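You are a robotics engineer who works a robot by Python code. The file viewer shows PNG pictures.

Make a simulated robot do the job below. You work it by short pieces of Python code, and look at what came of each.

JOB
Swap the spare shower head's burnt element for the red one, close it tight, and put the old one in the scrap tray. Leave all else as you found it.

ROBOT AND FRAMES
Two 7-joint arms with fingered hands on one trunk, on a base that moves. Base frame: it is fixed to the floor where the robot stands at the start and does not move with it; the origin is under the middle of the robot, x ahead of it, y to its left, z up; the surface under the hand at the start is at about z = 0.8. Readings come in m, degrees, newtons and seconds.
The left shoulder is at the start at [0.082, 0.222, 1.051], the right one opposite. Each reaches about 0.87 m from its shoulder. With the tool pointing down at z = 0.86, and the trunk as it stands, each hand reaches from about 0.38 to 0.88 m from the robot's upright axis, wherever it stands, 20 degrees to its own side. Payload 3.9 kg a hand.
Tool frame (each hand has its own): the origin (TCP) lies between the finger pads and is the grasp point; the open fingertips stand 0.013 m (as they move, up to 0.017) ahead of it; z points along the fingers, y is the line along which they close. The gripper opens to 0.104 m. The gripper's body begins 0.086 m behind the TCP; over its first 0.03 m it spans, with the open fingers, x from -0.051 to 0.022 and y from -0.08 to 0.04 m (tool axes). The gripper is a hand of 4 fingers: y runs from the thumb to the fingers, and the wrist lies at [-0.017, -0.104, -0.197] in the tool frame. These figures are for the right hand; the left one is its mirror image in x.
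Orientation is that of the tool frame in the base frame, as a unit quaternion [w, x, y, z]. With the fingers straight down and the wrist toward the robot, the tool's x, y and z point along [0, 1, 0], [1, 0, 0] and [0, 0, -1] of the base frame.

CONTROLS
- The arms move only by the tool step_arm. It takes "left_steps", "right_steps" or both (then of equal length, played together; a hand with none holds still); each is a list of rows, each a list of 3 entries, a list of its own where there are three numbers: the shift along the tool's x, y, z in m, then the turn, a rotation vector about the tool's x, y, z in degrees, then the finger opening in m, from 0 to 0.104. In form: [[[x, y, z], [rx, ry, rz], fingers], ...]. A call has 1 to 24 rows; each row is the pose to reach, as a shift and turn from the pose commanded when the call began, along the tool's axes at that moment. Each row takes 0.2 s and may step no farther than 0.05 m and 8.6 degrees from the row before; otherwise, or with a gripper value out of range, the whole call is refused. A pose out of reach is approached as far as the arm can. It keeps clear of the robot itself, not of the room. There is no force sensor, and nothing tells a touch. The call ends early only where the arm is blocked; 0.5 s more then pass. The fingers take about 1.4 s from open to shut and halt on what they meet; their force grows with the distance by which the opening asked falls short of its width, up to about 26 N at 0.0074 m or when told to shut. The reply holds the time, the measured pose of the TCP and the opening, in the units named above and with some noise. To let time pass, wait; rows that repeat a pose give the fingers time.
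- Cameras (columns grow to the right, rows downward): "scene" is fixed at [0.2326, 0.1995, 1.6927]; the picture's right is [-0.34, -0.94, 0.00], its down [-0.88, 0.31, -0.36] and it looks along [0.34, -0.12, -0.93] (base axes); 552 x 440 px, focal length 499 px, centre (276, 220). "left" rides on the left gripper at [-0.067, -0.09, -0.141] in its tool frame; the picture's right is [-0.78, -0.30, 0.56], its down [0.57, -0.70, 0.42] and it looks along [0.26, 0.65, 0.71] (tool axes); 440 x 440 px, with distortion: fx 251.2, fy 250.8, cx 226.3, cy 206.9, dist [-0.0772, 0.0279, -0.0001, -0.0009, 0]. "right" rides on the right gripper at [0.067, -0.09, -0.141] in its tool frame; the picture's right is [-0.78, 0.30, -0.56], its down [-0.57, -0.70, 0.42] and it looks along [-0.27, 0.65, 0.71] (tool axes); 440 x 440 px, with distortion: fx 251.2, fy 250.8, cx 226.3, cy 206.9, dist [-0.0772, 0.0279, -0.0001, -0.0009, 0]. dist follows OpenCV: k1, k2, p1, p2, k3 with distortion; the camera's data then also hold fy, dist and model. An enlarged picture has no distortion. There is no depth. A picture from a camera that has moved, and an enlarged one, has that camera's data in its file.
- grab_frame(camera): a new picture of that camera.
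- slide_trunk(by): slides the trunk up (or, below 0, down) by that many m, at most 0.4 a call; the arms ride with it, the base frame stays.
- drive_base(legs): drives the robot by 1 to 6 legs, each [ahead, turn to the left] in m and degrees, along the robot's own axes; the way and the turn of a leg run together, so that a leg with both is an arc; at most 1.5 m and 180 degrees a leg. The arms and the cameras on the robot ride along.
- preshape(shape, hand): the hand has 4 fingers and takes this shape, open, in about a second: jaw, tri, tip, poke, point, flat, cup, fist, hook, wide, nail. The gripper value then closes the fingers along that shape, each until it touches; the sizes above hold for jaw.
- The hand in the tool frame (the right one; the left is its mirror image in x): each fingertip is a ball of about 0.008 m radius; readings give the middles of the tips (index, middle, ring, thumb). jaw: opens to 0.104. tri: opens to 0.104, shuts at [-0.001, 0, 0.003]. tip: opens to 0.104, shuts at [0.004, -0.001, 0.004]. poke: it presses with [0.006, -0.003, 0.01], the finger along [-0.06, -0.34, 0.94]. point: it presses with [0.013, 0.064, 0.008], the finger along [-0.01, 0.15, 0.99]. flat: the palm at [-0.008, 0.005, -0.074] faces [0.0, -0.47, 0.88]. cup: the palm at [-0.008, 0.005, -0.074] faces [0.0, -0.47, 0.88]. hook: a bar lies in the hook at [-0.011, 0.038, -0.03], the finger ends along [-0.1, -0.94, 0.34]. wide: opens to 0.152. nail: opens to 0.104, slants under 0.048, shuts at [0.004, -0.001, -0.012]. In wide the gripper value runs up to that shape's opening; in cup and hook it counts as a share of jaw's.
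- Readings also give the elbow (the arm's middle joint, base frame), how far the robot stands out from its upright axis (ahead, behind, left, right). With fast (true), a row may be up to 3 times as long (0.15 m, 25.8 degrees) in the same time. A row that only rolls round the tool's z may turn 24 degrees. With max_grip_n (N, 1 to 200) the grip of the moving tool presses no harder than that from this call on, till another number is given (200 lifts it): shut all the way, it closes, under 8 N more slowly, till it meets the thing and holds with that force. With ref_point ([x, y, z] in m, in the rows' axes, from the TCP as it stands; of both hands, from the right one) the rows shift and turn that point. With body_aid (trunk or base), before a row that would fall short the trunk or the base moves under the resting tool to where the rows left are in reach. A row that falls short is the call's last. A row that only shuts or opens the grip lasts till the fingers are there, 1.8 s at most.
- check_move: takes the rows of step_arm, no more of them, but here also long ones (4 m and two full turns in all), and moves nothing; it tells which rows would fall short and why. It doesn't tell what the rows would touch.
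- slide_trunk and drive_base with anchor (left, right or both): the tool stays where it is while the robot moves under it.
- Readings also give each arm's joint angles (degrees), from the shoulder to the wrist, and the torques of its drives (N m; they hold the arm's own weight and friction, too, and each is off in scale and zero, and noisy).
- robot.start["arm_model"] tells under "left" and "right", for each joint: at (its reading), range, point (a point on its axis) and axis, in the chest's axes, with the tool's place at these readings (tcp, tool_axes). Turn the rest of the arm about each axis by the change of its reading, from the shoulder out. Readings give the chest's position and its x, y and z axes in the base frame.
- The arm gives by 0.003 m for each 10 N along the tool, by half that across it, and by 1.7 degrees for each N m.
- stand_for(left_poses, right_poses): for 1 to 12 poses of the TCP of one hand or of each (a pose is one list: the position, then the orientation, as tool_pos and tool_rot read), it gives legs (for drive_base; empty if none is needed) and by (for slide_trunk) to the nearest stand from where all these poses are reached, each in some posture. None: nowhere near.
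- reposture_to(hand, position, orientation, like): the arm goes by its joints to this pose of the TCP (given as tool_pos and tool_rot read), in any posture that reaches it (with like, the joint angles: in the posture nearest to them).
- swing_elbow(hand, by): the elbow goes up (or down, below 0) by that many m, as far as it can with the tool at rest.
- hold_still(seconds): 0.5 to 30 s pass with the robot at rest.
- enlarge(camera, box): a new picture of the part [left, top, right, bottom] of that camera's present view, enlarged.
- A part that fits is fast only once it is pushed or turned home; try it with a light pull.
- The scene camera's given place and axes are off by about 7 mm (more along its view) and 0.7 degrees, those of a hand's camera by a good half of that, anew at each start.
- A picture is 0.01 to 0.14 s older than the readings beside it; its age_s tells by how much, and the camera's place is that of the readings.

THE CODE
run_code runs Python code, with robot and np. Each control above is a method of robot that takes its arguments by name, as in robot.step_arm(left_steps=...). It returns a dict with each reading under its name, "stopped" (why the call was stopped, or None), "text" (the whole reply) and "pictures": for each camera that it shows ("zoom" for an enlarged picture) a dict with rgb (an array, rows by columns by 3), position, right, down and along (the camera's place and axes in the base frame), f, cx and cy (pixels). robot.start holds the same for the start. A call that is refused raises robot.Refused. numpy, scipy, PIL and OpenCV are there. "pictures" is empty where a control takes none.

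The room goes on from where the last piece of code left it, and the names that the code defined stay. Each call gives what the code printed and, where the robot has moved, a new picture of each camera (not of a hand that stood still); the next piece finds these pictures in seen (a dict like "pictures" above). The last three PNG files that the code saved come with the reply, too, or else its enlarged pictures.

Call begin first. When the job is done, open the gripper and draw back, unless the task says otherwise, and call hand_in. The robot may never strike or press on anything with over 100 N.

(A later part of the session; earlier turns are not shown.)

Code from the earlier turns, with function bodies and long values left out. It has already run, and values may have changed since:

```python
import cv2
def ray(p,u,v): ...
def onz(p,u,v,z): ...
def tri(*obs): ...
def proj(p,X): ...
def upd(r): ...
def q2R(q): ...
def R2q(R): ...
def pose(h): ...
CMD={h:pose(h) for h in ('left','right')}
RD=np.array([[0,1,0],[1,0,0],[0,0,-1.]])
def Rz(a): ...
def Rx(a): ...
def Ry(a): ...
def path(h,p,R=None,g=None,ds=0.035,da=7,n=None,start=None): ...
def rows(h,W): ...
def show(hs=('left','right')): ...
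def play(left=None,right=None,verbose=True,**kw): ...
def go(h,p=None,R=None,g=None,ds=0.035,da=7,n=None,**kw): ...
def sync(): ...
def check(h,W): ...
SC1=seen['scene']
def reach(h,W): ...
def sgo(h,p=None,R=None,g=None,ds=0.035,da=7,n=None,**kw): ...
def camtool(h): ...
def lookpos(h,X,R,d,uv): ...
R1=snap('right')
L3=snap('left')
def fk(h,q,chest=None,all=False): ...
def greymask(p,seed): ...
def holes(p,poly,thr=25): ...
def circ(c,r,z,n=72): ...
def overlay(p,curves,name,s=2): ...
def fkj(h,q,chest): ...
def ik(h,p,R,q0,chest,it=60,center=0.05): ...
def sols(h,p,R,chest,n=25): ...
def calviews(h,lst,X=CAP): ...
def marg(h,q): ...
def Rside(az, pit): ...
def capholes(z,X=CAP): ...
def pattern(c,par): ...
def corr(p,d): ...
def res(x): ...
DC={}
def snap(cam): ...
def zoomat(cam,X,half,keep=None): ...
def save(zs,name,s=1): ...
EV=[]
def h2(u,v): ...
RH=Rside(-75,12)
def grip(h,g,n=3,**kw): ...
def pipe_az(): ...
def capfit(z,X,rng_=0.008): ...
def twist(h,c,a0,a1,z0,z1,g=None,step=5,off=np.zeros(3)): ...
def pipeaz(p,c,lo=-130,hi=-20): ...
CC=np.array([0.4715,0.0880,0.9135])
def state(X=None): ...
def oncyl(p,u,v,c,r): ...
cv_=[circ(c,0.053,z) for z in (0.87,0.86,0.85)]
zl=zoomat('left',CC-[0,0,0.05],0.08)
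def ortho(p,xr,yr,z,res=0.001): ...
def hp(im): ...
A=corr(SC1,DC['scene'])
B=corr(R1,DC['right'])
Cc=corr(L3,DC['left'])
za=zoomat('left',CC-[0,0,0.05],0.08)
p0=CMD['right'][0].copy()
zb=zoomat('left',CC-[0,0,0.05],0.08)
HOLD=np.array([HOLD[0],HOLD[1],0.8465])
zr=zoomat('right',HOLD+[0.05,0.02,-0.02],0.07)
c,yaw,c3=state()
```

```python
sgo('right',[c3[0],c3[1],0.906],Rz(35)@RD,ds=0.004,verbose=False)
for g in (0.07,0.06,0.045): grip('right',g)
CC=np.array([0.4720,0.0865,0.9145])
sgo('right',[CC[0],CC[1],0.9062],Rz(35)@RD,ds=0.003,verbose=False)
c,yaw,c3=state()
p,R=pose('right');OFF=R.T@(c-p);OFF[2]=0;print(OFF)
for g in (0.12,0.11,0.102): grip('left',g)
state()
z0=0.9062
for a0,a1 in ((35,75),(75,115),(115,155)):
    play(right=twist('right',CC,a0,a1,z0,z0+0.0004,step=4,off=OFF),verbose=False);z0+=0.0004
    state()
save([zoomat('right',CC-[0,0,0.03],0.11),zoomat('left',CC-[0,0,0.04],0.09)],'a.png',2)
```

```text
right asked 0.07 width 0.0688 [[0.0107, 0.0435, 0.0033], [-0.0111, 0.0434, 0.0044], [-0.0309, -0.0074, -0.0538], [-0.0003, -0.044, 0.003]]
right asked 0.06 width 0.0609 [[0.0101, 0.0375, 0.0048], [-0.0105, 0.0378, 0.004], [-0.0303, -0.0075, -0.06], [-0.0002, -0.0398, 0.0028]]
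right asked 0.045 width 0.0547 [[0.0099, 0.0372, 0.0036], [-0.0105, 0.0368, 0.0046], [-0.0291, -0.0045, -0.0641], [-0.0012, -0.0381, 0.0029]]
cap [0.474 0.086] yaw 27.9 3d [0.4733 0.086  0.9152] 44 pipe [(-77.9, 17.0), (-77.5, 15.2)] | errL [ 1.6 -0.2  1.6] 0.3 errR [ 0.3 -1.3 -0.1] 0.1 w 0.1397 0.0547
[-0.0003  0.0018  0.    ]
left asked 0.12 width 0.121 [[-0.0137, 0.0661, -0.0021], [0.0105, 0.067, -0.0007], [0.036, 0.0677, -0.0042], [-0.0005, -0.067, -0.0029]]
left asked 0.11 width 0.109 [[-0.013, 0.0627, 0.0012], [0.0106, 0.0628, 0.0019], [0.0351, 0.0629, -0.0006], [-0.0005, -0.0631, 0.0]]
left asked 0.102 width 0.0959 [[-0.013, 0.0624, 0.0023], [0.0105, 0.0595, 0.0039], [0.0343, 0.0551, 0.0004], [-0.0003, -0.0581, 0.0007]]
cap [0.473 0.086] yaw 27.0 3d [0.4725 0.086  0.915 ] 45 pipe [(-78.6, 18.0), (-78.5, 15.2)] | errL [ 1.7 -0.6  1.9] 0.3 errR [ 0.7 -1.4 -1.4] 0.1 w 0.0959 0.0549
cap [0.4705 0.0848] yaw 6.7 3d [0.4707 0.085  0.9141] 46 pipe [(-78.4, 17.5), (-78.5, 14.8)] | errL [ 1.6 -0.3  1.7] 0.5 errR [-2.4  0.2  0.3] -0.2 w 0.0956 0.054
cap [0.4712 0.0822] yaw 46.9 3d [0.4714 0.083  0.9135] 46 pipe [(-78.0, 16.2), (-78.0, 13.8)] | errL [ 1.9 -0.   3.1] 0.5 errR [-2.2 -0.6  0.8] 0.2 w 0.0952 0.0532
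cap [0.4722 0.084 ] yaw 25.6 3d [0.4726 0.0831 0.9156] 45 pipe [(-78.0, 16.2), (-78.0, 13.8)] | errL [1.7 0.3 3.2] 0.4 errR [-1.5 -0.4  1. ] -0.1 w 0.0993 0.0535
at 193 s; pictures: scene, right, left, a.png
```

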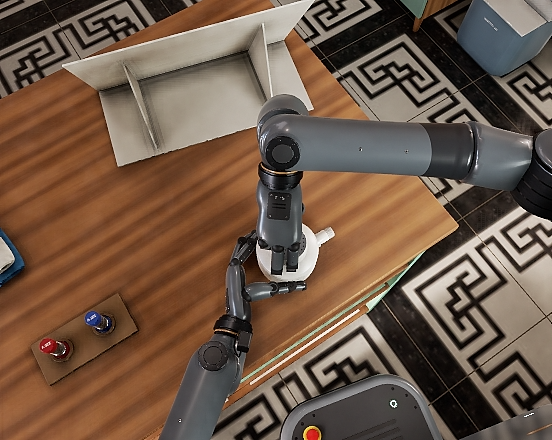

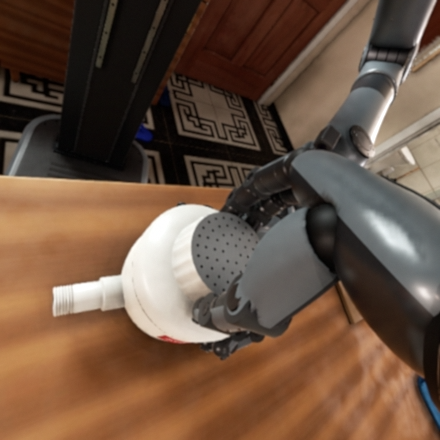

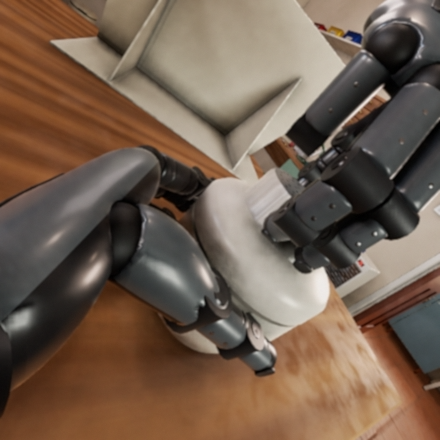

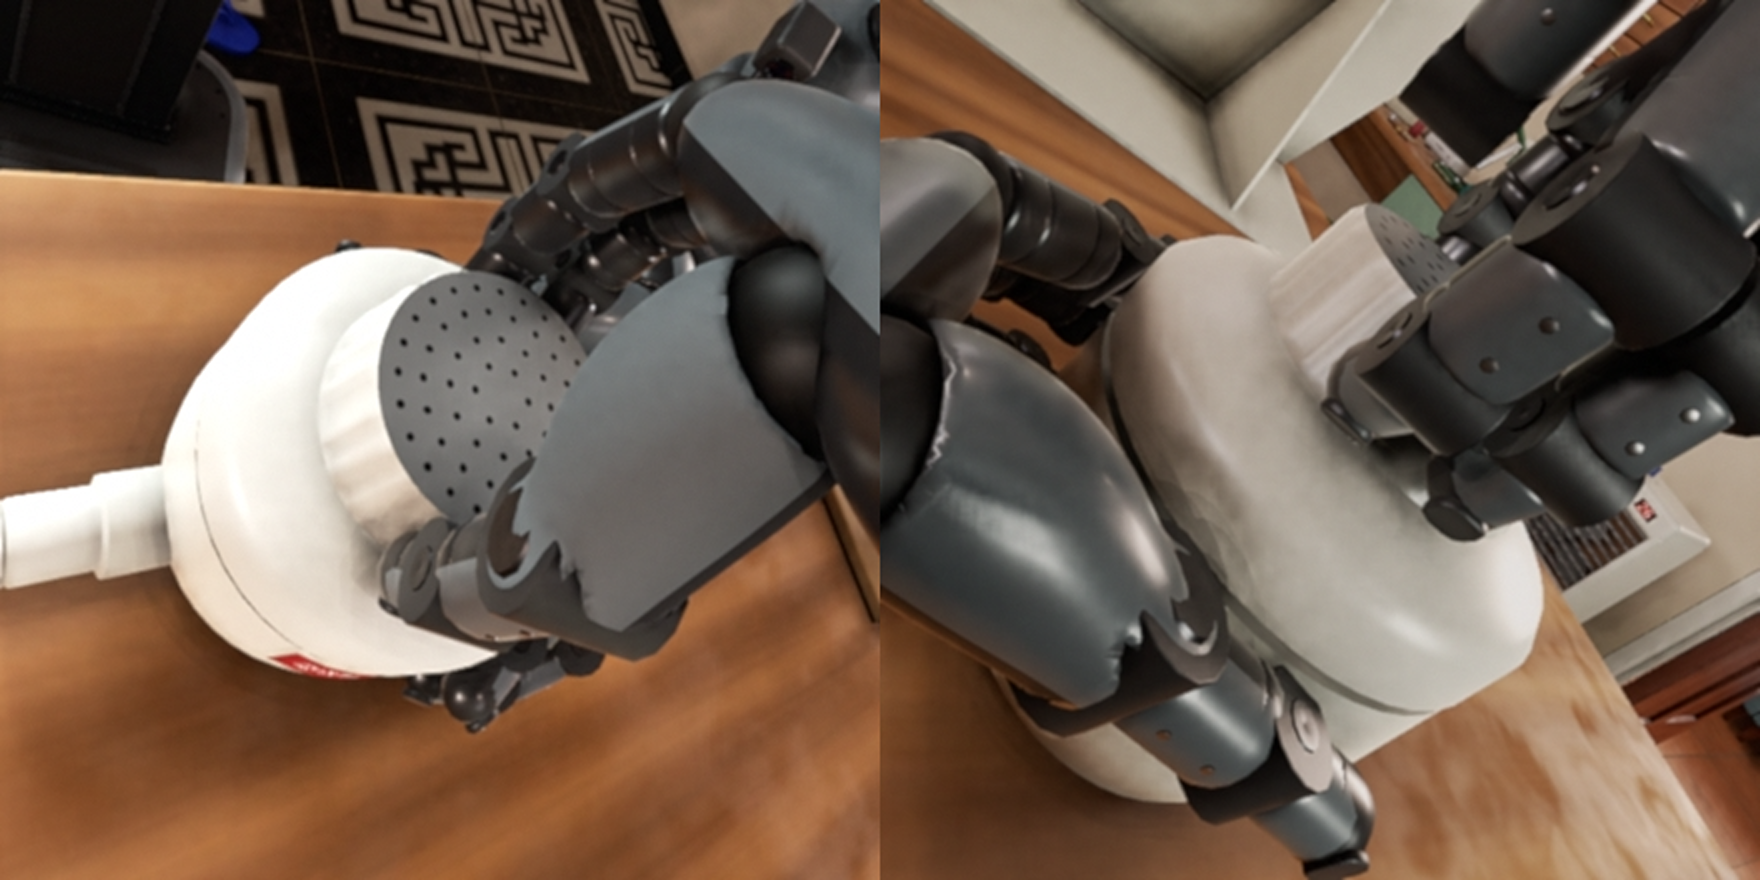

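```python
za=zoomat('left',CC-[0,0,0.05],0.08)
p0=CMD['right'][0].copy()
go('right',p0+[0,0,0.005],n=4);show(['left'])
zb=zoomat('left',CC-[0,0,0.05],0.08)
save([za,zb],'a.png',2)
```

```text
right pos [0.4728 0.085  0.9102] err mm [-0.7 -0.5 -2.2] rot err [ 0.1  0.3 -0.1] grip 0.0532 
   q [73.9, 20.6, -66.5, 76.5, 112.1, -89.5, -87.1] tau [21.63, 2.2, 11.19, 1.9, 0.39, 0.52, -0.03] elbow [0.3703, -0.2297, 1.1458]
left pos [0.4695 0.0956 0.8499] err mm [1.5 0.3 3.4] rot err [-0.5  0.1  0.3] grip 0.0992 
   q [-8.9, 53.0, -29.7, 119.5, 130.5, 1.6, -8.5] tau [5.32, 4.63, 3.91, 7.26, -0.16, -0.76, -0.14] elbow [0.0526, 0.4435, 1.012]
at 194 s; pictures: scene, a.png
```

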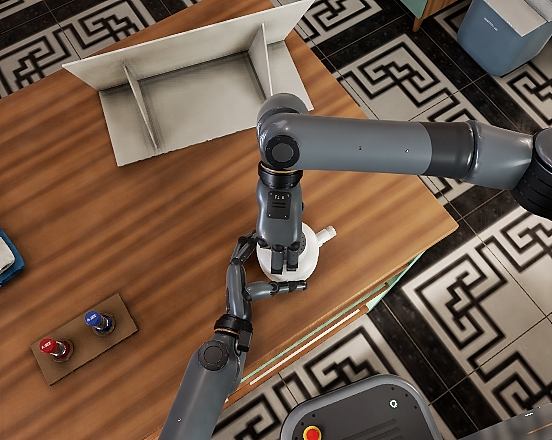

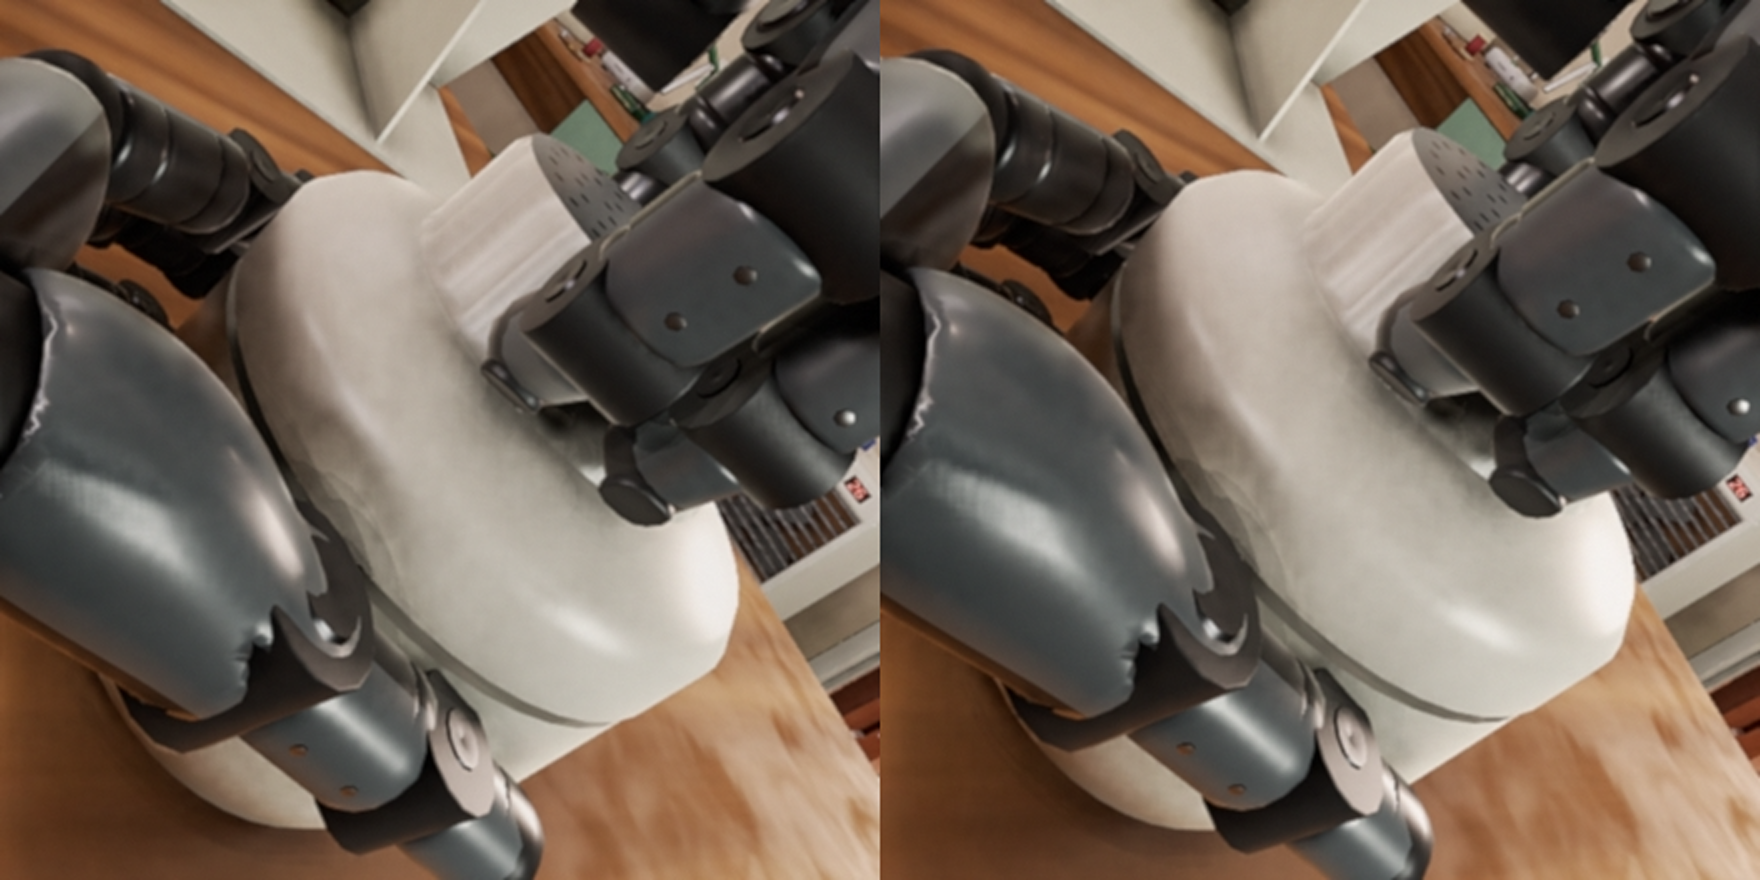

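```python
go('right',p0,n=4,verbose=False)
def regrip(a_from,a_to,zg):
    global CC,OFF
    grip('right',0.084,n=4)
    play(right=twist('right',CC,a_from,a_to,zg+0.002,zg+0.002,step=7),verbose=False)
    c,yaw,c3=state()
    CC=np.array([(c[0]+c3[0])/2,(c[1]+c3[1])/2,zg+0.0083])
    sgo('right',[CC[0],CC[1],zg],Rz(a_to)@RD,ds=0.004,verbose=False)
    for g in (0.07,0.06,0.045): play(right=path('right',None,None,g,n=3),verbose=False)
    c,yaw,c3=state()
    p,R=pose('right');OFF=R.T@((c+c3)/2-p);OFF[2]=0;print('OFF',OFF)
    CC[:2]=(CMD['right'][0]+CMD['right'][1]@OFF)[:2]
def lifttest(dz=0.005):
    za=zoomat('left',CC-[0,0,0.05],0.08)
    p0=CMD['right'][0].copy()
    go('right',p0+[0,0,dz],n=4);state(CC+[0,0,dz/2])
    zb=zoomat('left',CC-[0,0,0.05],0.08)
    save([za,zb],'a.png',2);return p0
regrip(155,35,0.9072)
play(right=twist('right',CC,35,95,0.9072,0.908,step=4,off=OFF),verbose=False);state()
p0=lifttest()
```

```text
right asked 0.084 width 0.0851 [[0.0107, 0.0499, 0.0039], [-0.0112, 0.0505, 0.0039], [-0.0303, -0.0069, -0.0536], [-0.0003, -0.051, 0.0024]]
cap [0.4701 0.0802] yaw 24.9 3d [0.4693 0.0803 0.9155] 36 pipe [(-75.6, 23.5), (-78.5, 15.2)] | errL [ 0.9 -0.6  2.6] 0.2 errR [-0.4  0.3 -0.3] -0.3 w 0.0985 0.0851
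cap [0.47   0.0798] yaw 24.8 3d [0.4701 0.0798 0.9153] 40 pipe [(-75.1, 24.0), (-78.1, 15.5)] | errL [ 1.  -0.8  2.6] 0.2 errR [-0.7  1.4 -0.8] -0.0 w 0.0981 0.0557
OFF [-0.0021 -0.0001  0.    ]
cap [0.4701 0.0767] yaw 24.6 3d [0.4701 0.0767 0.9156] 39 pipe [(-76.2, 17.2), (-76.2, 14.2)] | errL [ 0.9 -0.6  2.6] 0.3 errR [-1.7 -0.1 -0.8] 0.0 w 0.0974 0.0551
right pos [0.4677 0.0783 0.91  ] err mm [-1.  -0.1 -3. ] rot err [-0.2 -0.  -0.1] grip 0.0551 
   q [69.7, 43.3, -74.3, 110.3, 89.3, -49.7, -19.5] tau [19.7, 2.1, 12.95, 2.8, -0.39, 1.64, 0.19] elbow [0.3465, -0.3421, 1.1557]
cap [0.4693 0.0772] yaw 24.9 3d [0.4691 0.077  0.9183] 39 pipe [(-74.4, 17.5), (-74.4, 15.5)] | errL [ 1.9 -1.2  3.7] 0.2 errR [-1.  -0.1 -3. ] -0.1 w 0.0974 0.0551
at 210 s; pictures: scene, right, a.png
```

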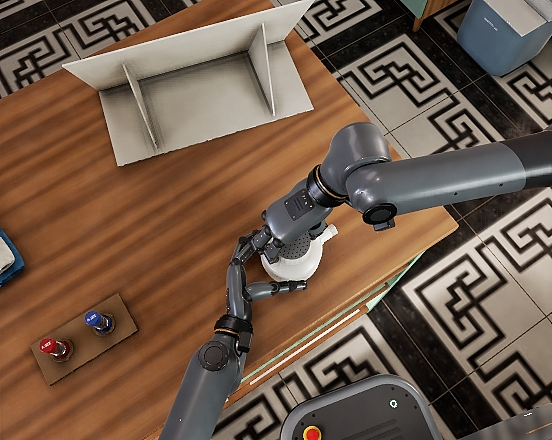

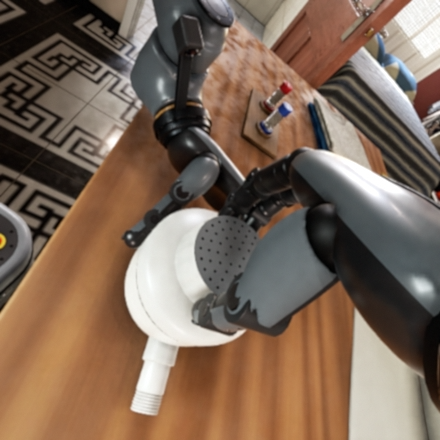

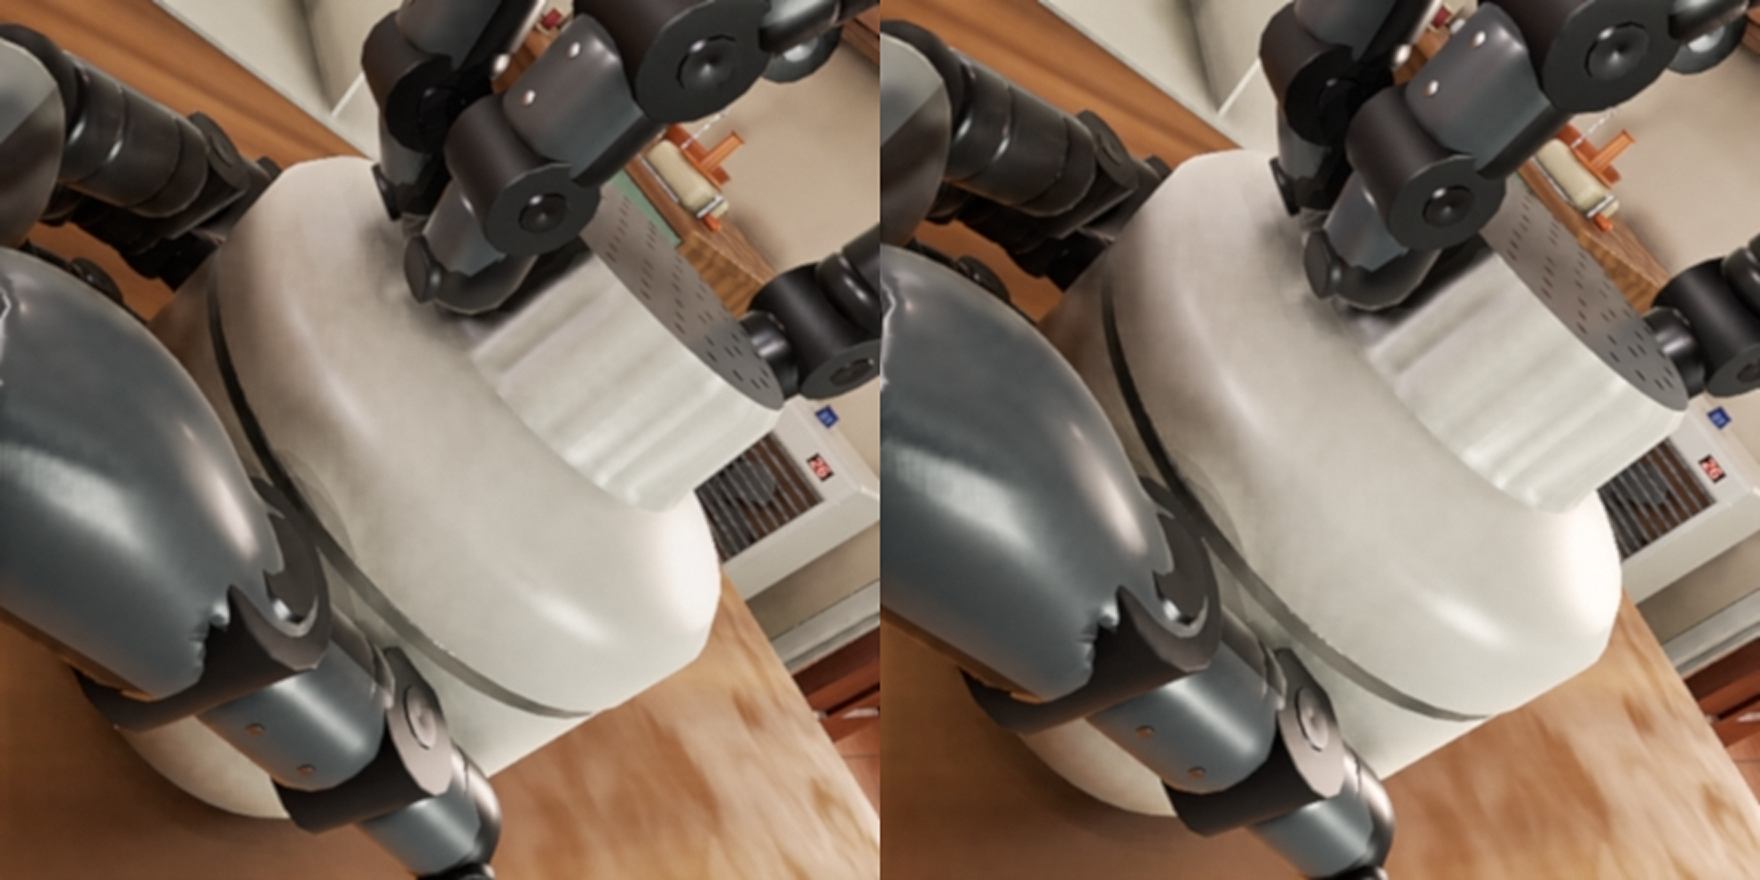

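```python
go('right',p0,n=4,verbose=False)
CC[:2]+=[0.0,0.001]
play(right=twist('right',CC,95,155,0.908,0.909,step=4,off=OFF),verbose=False);state()
p0=lifttest()
```

```text
cap [0.4704 0.0782] yaw 24.1 3d [0.4704 0.0781 0.9156] 39 pipe [(-76.4, 16.0), (-76.5, 13.8)] | errL [ 1.6 -0.2  1.5] 0.3 errR [-0.2 -1.3 -0.6] -0.3 w 0.0969 0.053
right pos [0.4694 0.0767 0.9125] err mm [-0.4 -0.9 -1.5] rot err [ 0.   0.  -0.3] grip 0.0528 
   q [75.4, 23.5, -68.5, 79.5, 114.7, -87.8, -86.8] tau [21.39, 1.71, 11.36, 1.83, 0.8, 0.21, 0.03] elbow [0.3767, -0.2422, 1.151]
cap [0.4698 0.0794] yaw 24.5 3d [0.4697 0.0796 0.9177] 35 pipe [(-77.2, 16.8), (-77.2, 14.8)] | errL [ 1.2 -0.6  3.4] 0.3 errR [-0.4 -0.9 -1.5] -0.3 w 0.0971 0.0528
at 215 s; pictures: scene, right, a.png
```

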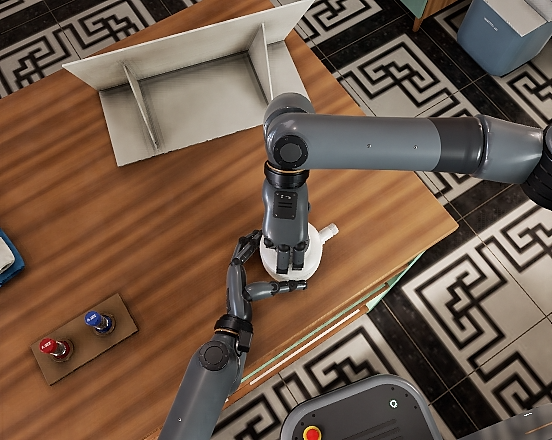

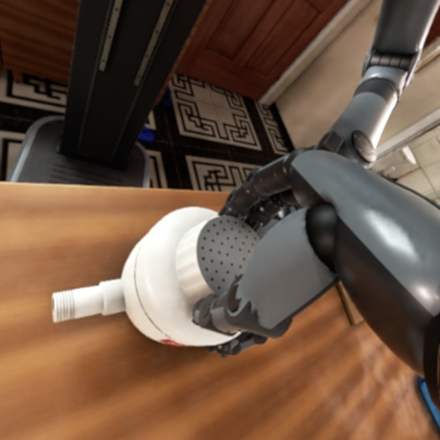

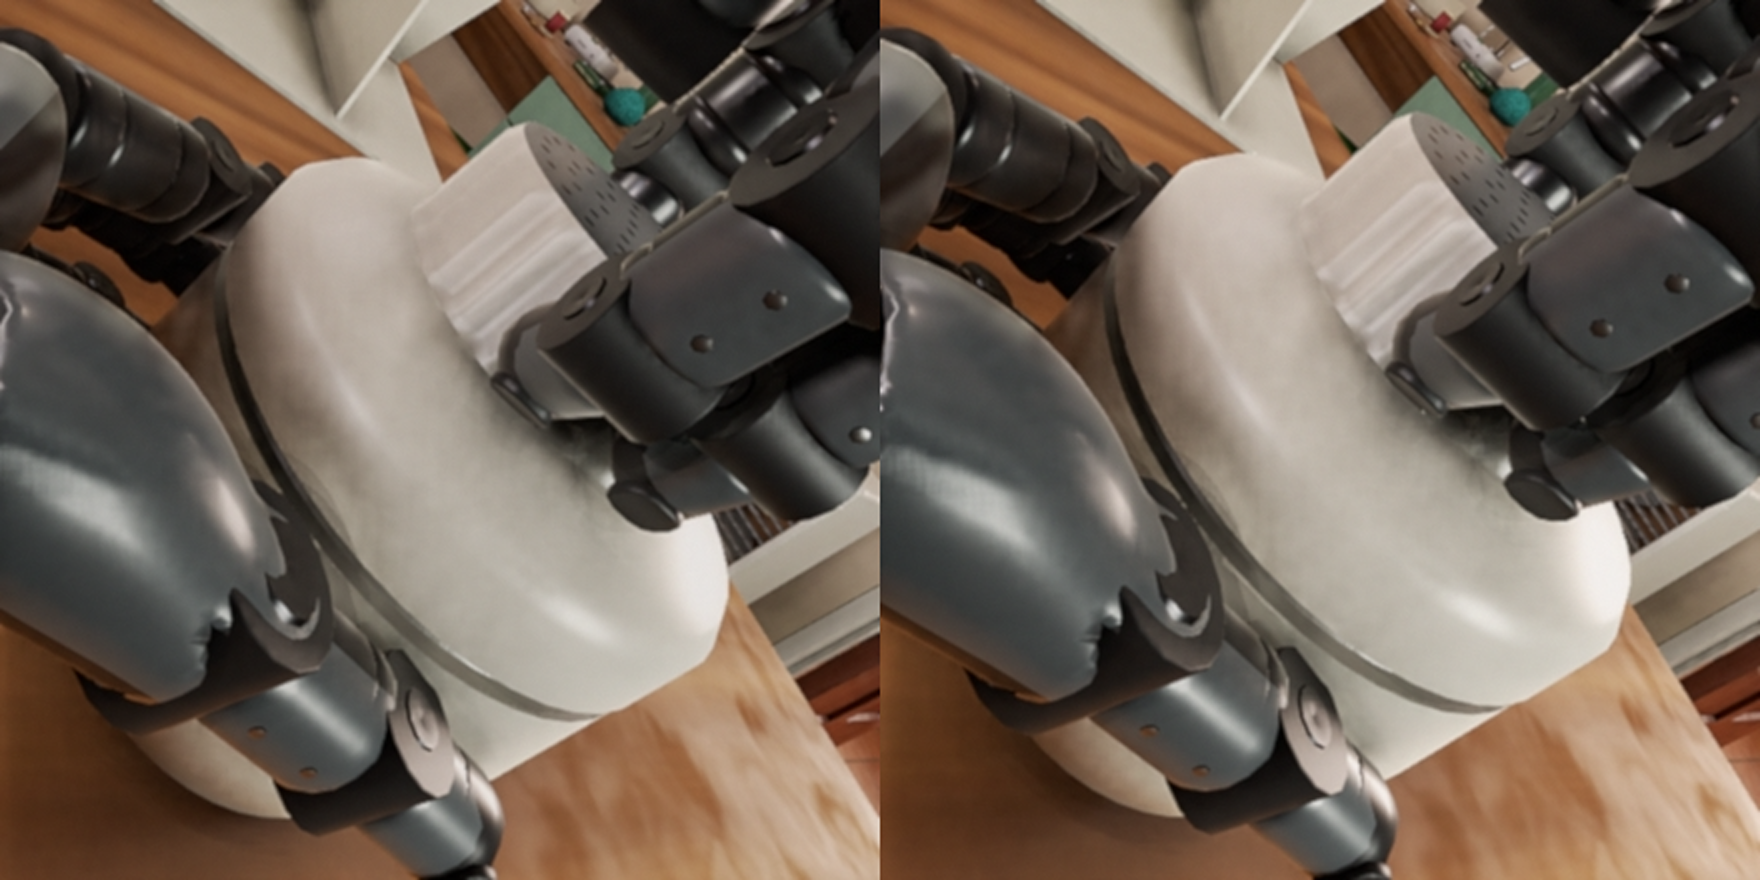

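```python
go('right',p0,n=4,verbose=False)
def recentre_regrip(a_from,a_to,zg,tgt=(0.4720,0.0865)):
    global CC,OFF
    play(left=path('left',None,None,0.135,n=5),verbose=False)
    regrip(a_from,a_to,zg)
    CC[:2]=tgt
    R=Rz(a_to)@RD
    sgo('right',np.array([CC[0],CC[1],zg+0.0005])-R@OFF,R,ds=0.003,verbose=False)
    sgo('right',np.array([CC[0],CC[1],zg-0.0005])-R@OFF,R,ds=0.003,verbose=False)
    for g in (0.12,0.11,0.102): play(left=path('left',None,None,g,n=3),verbose=False)
    state()
recentre_regrip(155,35,0.908)
play(right=twist('right',CC,35,125,0.908,0.909,step=4,off=OFF),verbose=False);state()
p0=lifttest()
```

```text
right asked 0.084 width 0.0839 [[0.0109, 0.0505, 0.0037], [-0.0107, 0.0495, 0.0042], [-0.0304, -0.0071, -0.0553], [0.0002, -0.0511, 0.003]]
cap [0.4728 0.0797] yaw 25.1 3d [0.4721 0.0797 0.9163] 40 pipe [(-81.8, 5.8), (-75.6, 15.5)] | errL [ 1.1 -1.6  2.3] 0.1 errR [-2.2  0.1  0.7] 0.1 w 0.1359 0.0839
cap [0.4727 0.0796] yaw 24.5 3d [0.4734 0.0796 0.9155] 42 pipe [(-74.0, 20.8), (-75.5, 15.2)] | errL [ 1.  -1.8  2.3] 0.1 errR [-0.6 -0.1 -1.5] 0.1 w 0.1359 0.0542
OFF [-0.0007  0.001   0.    ]
cap [0.4733 0.0868] yaw 23.9 3d [0.4731 0.0868 0.9166] 42 pipe [(-74.5, 21.2), (-76.2, 15.2)] | errL [ 1.  -0.7  1.8] 0.3 errR [ 0.8 -1.6 -0.1] 0.1 w 0.1044 0.0532
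cap [0.4723 0.084 ] yaw 53.2 3d [0.4723 0.084  0.9163] 41 pipe [(-76.8, 16.2), (-76.9, 13.5)] | errL [ 1.  -0.2  1.7] 0.4 errR [-1.  -0.4  0.7] 0.1 w 0.1031 0.0531
right pos [0.4716 0.0854 0.9112] err mm [-0.4  0.1 -2.8] rot err [-0.3  0.   0.4] grip 0.0527 
   q [73.4, 33.2, -71.3, 92.9, 110.6, -66.8, -59.6] tau [21.15, 1.68, 13.01, 1.84, 0.54, 1.37, 0.05] elbow [0.3637, -0.2889, 1.1578]
cap [0.4723 0.0846] yaw 54.1 3d [0.4723 0.0854 0.9177] 42 pipe [(-76.9, 16.5), (-76.9, 14.0)] | errL [ 1.4 -0.7  2.7] 0.4 errR [-0.4  0.1 -2.8] 0.4 w 0.1026 0.0527
at 241 s; pictures: scene, right, left, a.png
```

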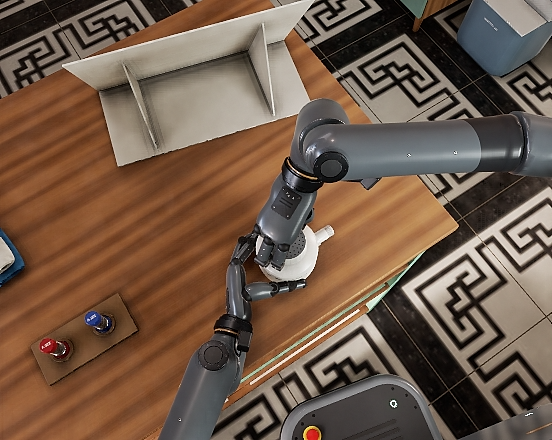

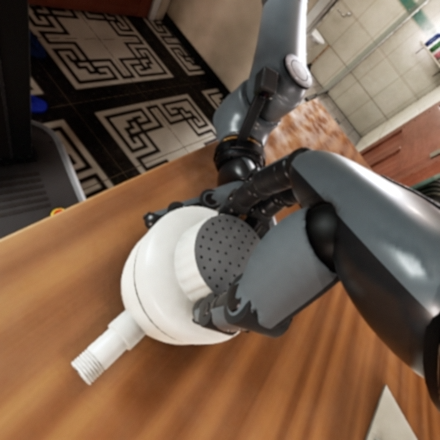

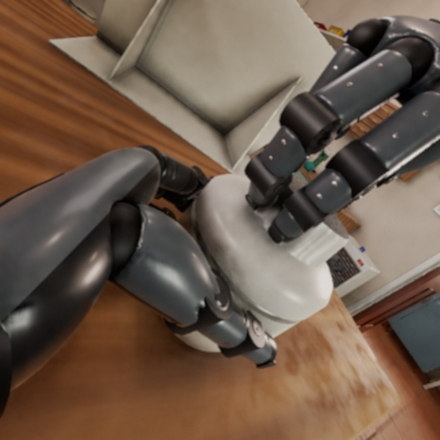

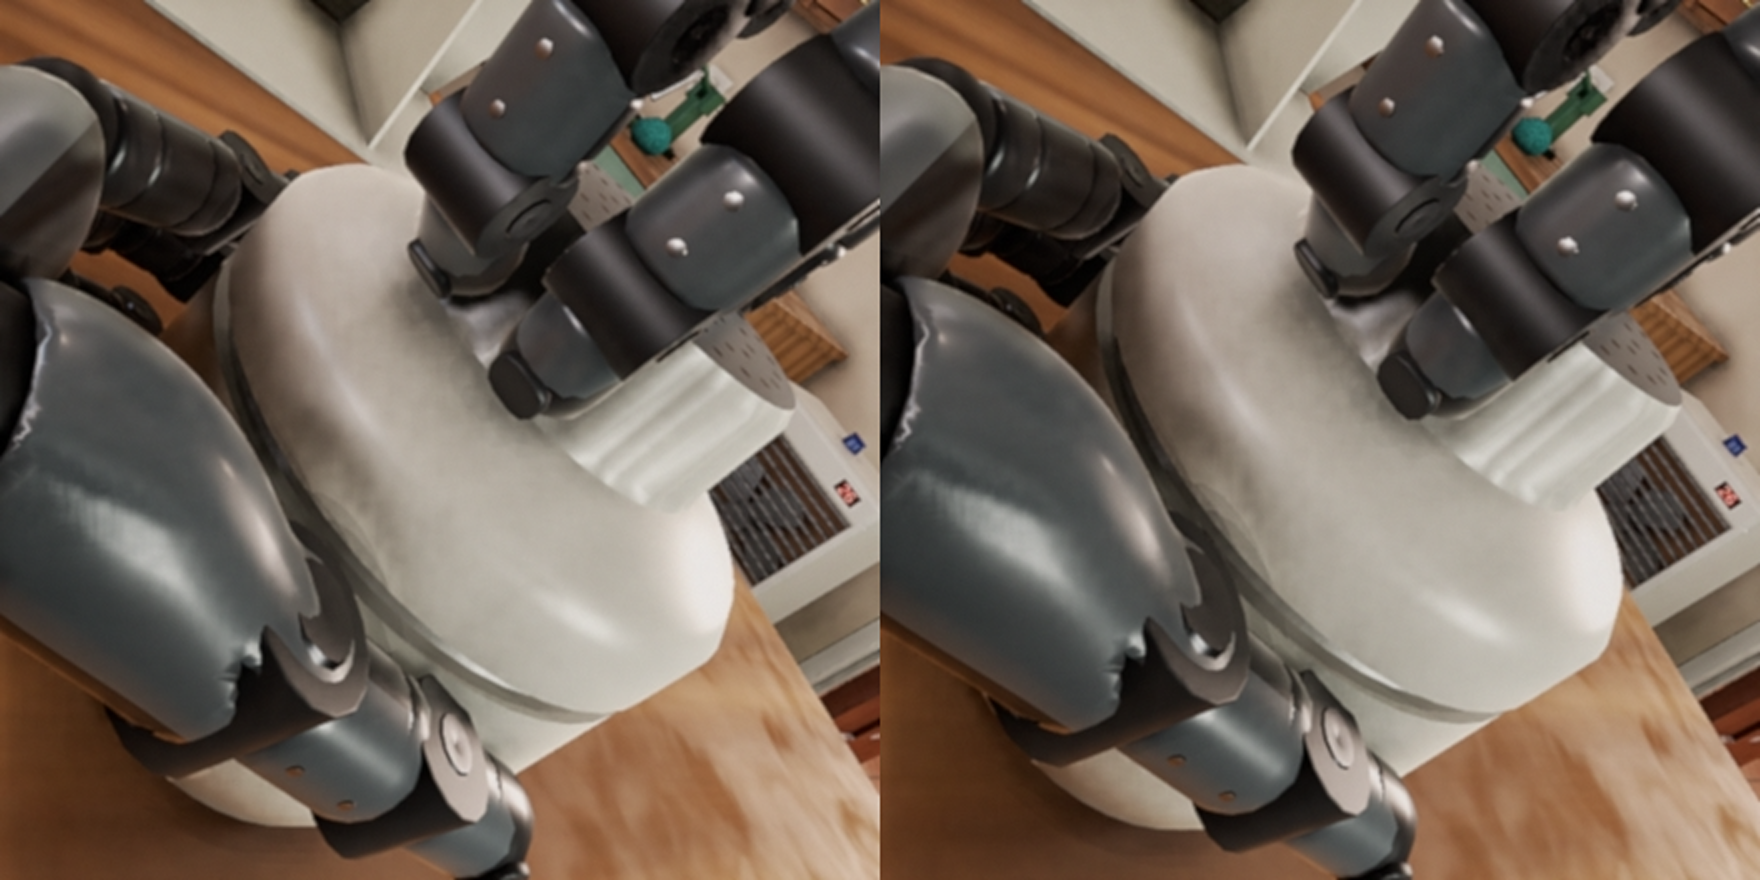

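```python
go('right',p0,n=4,verbose=False)
play(right=twist('right',CC,125,155,0.909,0.9093,step=4,off=OFF),verbose=False);state()
recentre_regrip(155,35,0.909)
play(right=twist('right',CC,35,115,0.909,0.910,step=4,off=OFF),verbose=False);state()
p0=lifttest()
```

```text
cap [0.4733 0.0847] yaw 23.7 3d [0.4735 0.0843 0.9169] 42 pipe [(-76.5, 16.2), (-76.4, 14.0)] | errL [ 1.9 -0.3  2.5] 0.4 errR [-1.1 -0.9  0.6] -0.3 w 0.1034 0.0526
right asked 0.084 width 0.0817 [[0.0116, 0.0501, 0.0044], [-0.0112, 0.0497, 0.0041], [-0.0296, -0.007, -0.0541], [0.0, -0.0514, 0.0018]]
cap [0.4742 0.086 ] yaw 23.8 3d [0.4726 0.0861 0.9181] 41 pipe [(-83.6, 1.5), (-75.5, 15.2)] | errL [ 1.8 -0.9  1.4] 0.1 errR [-1.  -0.2 -0.2] -0.1 w 0.1346 0.0817
cap [0.4738 0.0847] yaw 23.8 3d [0.4742 0.0847 0.9168] 42 pipe [(-76.4, 15.0), (-75.0, 15.2)] | errL [ 1.8 -0.8  1.4] 0.1 errR [-1.5  0.2  2. ] -0.2 w 0.1346 0.0548
OFF [-0.0024  0.0009  0.    ]
cap [0.4706 0.089 ] yaw 23.6 3d [0.4704 0.089  0.9176] 42 pipe [(-76.2, 16.2), (-75.4, 15.5)] | errL [ 0.7 -1.3  2.8] -0.1 errR [-0.3 -0.6  0.9] 0.1 w 0.0979 0.0527
cap [0.4687 0.0847] yaw 42.9 3d [0.4686 0.0842 0.9179] 43 pipe [(-75.6, 16.5), (-75.9, 13.5)] | errL [ 0.7 -2.2  1.8] 0.2 errR [-1.2  1.4  0.4] -0.3 w 0.1053 0.0527
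right pos [0.4687 0.0842 0.9129] err mm [-1.5 -0.5 -2.1] rot err [-0.1 -0.1  0.2] grip 0.0526 
   q [75.7, 37.8, -75.6, 99.0, 109.0, -57.1, -48.5] tau [19.43, 2.45, 12.0, 1.58, 0.34, 0.58, 0.13] elbow [0.3649, -0.3113, 1.1762]
cap [0.4696 0.0823] yaw 43.9 3d [0.4695 0.0819 0.9204] 37 pipe [(-72.9, 16.5), (-73.5, 13.8)] | errL [ 2.  -0.4  2.3] 0.2 errR [-1.5 -0.5 -2.1] 0.2 w 0.0972 0.0526
at 269 s; pictures: scene, right, left, a.png
```

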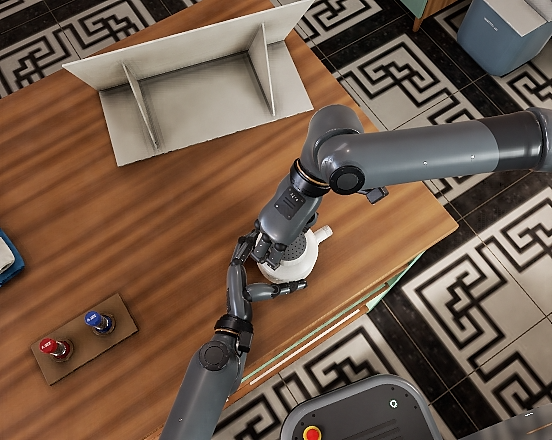

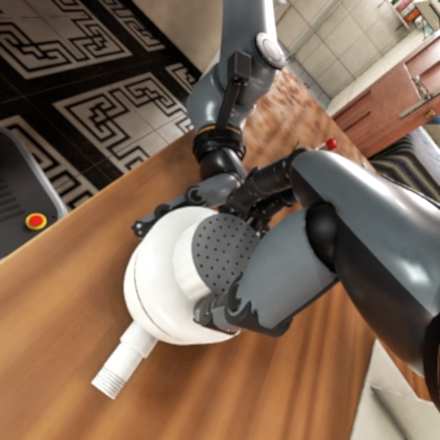

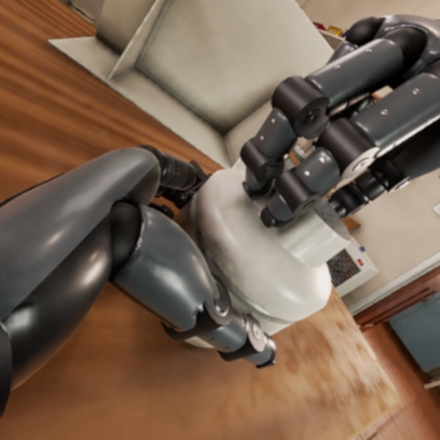

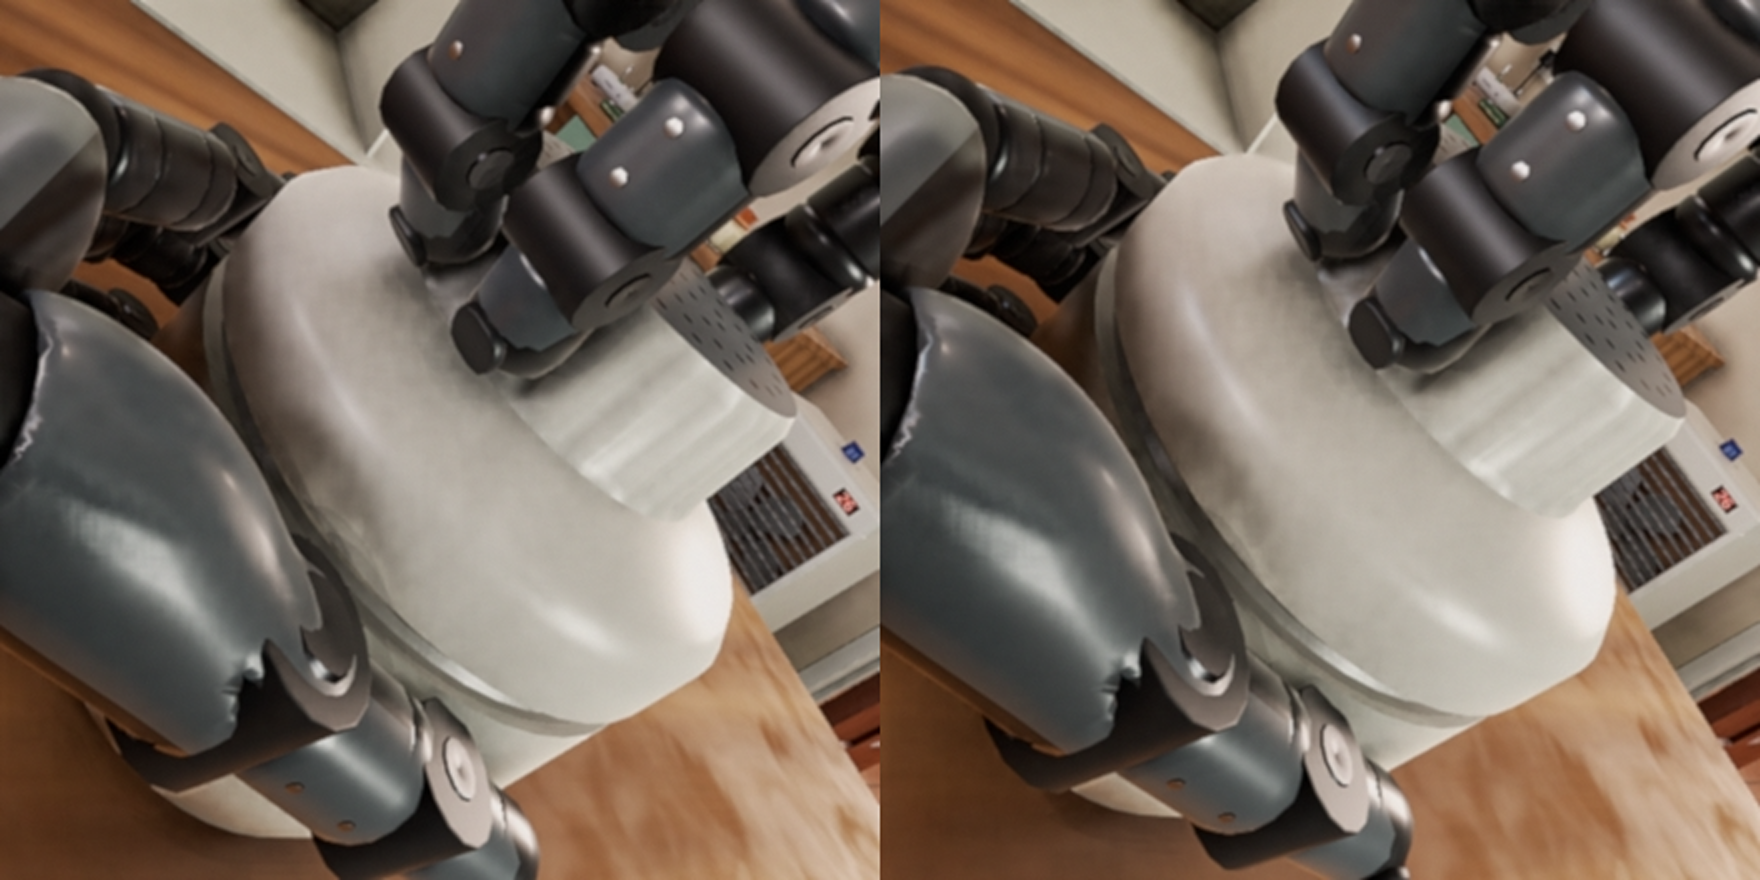

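```python
go('right',p0,n=4,verbose=False)
play(right=twist('right',CC,115,155,0.910,0.9103,step=4,off=OFF),verbose=False);state()
recentre_regrip(155,35,0.910)
play(right=twist('right',CC,35,115,0.910,0.911,step=4,off=OFF),verbose=False);state()
p0=lifttest()
```

```text
cap [0.4699 0.0827] yaw 23.4 3d [0.4702 0.0822 0.9179] 43 pipe [(-75.9, 16.0), (-76.1, 13.5)] | errL [0.5 0.8 1.3] 0.2 errR [-2.1  0.6  0.3] 0.1 w 0.1024 0.0527
right asked 0.084 width 0.0847 [[0.0112, 0.0498, 0.0041], [-0.0103, 0.0498, 0.0041], [-0.0303, -0.0066, -0.054], [0.0006, -0.0509, 0.0026]]
cap [0.47  0.084] yaw 23.9 3d [0.4703 0.084  0.9169] 40 pipe [(-79.2, 10.8), (-75.0, 16.2)] | errL [ 1.2 -1.3  2.2] 0.2 errR [-0.7  0.6 -0.5] -0.0 w 0.1353 0.0847
cap [0.4712 0.085 ] yaw 23.9 3d [0.4715 0.085  0.918 ] 40 pipe [(-75.1, 18.5), (-75.4, 15.5)] | errL [ 1.1 -1.2  2.2] 0.2 errR [-1.6  1.7  0.5] -0.0 w 0.1353 0.056
OFF [-0.0022  0.0019  0.    ]
cap [0.4704 0.0853] yaw 24.2 3d [0.4709 0.0853 0.9177] 40 pipe [(-74.1, 18.5), (-74.8, 15.2)] | errL [1.3 1.4 3.9] 0.2 errR [-0.1 -0.7  1.1] -0.0 w 0.1175 0.0538
cap [0.47   0.0842] yaw 43.7 3d [0.4703 0.0852 0.9171] 41 pipe [(-76.4, 16.5), (-76.4, 13.5)] | errL [2.5 1.  3.7] 0.3 errR [-2.6 -0.3  0.1] 0.1 w 0.101 0.0528
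right pos [0.4701 0.0836 0.9161] err mm [-0.7 -0.2  0.1] rot err [0.2 0.  0.1] grip 0.0526 
   q [78.3, 38.3, -78.4, 98.8, 112.1, -54.9, -49.7] tau [17.42, 4.31, 9.98, 0.48, -0.22, 0.48, 0.06] elbow [0.3669, -0.309, 1.1909]
cap [0.472  0.0854] yaw 44.6 3d [0.4718 0.0843 0.9221] 40 pipe [(-79.4, 16.5), (-78.9, 14.5)] | errL [ 0.9 -0.4  1.9] 0.2 errR [-0.7 -0.2  0.1] 0.1 w 0.1008 0.0526
at 296 s; pictures: scene, right, left, a.png
```

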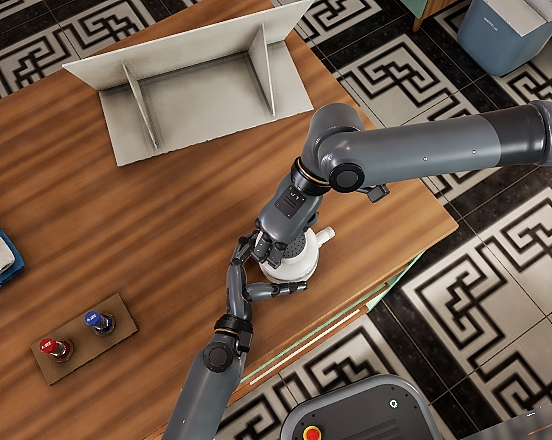

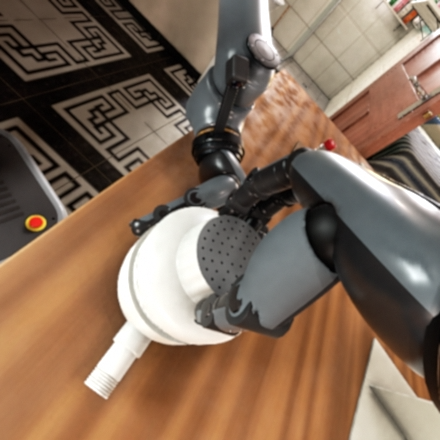

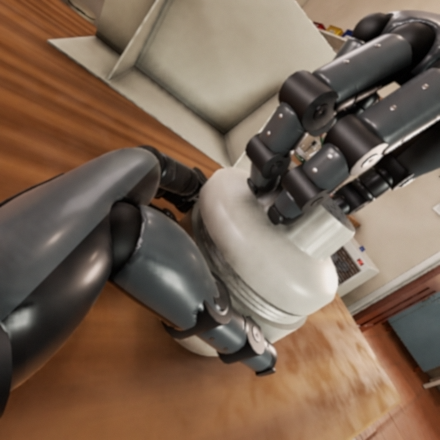

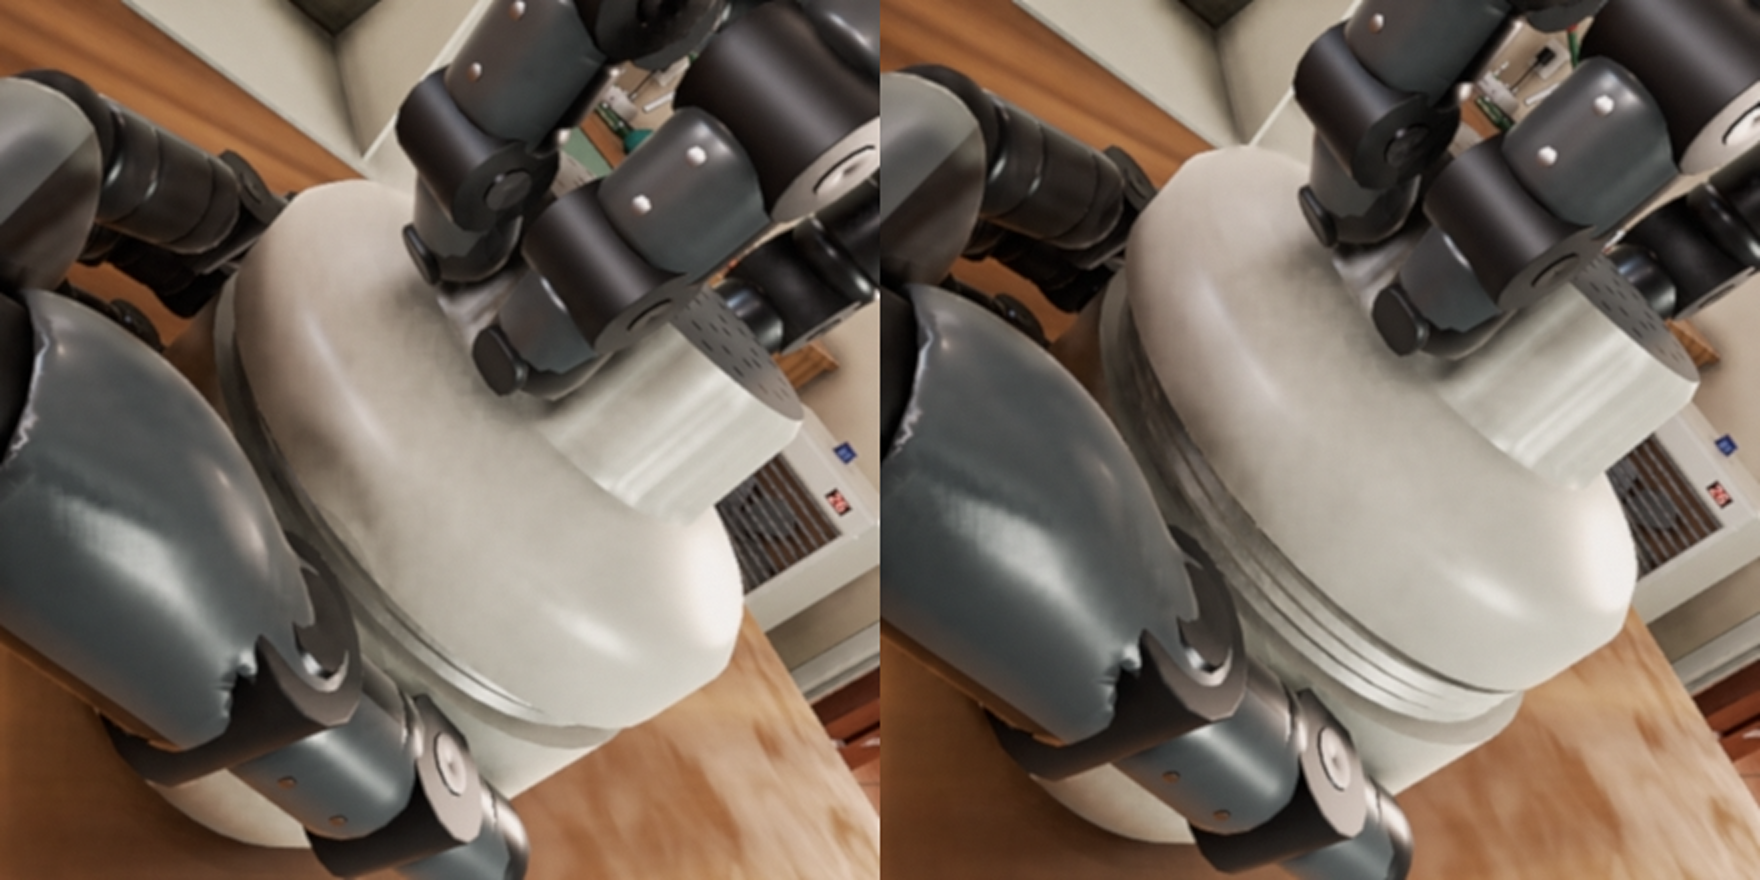

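```python
SEAT={'cmd':p0.copy(),'az':115,'CC':CC.copy(),'OFF':OFF.copy()}
go('right',p0+[0,0,0.03],ds=0.004)
za=zoomat('left',CC-[0,0,0.03],0.08)
go('right',p0+[0,0,0.08],ds=0.008)
zb=zoomat('left',CC-[0,0,0.01],0.1)
save([za,zb],'a.png',2)
```

```text
right pos [0.4696 0.0844 0.9409] err mm [-1.2  0.6 -0.1] rot err [0.1 0.  0.1] grip 0.0533 
   q [79.8, 39.5, -76.5, 100.0, 113.2, -56.8, -48.2] tau [18.3, 3.79, 10.09, 0.34, -0.24, 0.48, 0.08] elbow [0.3658, -0.312, 1.1989]
right pos [0.4704 0.0834 0.9918] err mm [-0.4 -0.4  0.8] rot err [0.1 0.  0.1] grip 0.0525 
   q [83.4, 41.6, -73.1, 101.2, 116.7, -60.5, -46.2] tau [17.85, 3.99, 10.32, -0.66, -0.18, 0.45, 0.03] elbow [0.3654, -0.3144, 1.2272]
at 300 s; pictures: scene, right, a.png
```

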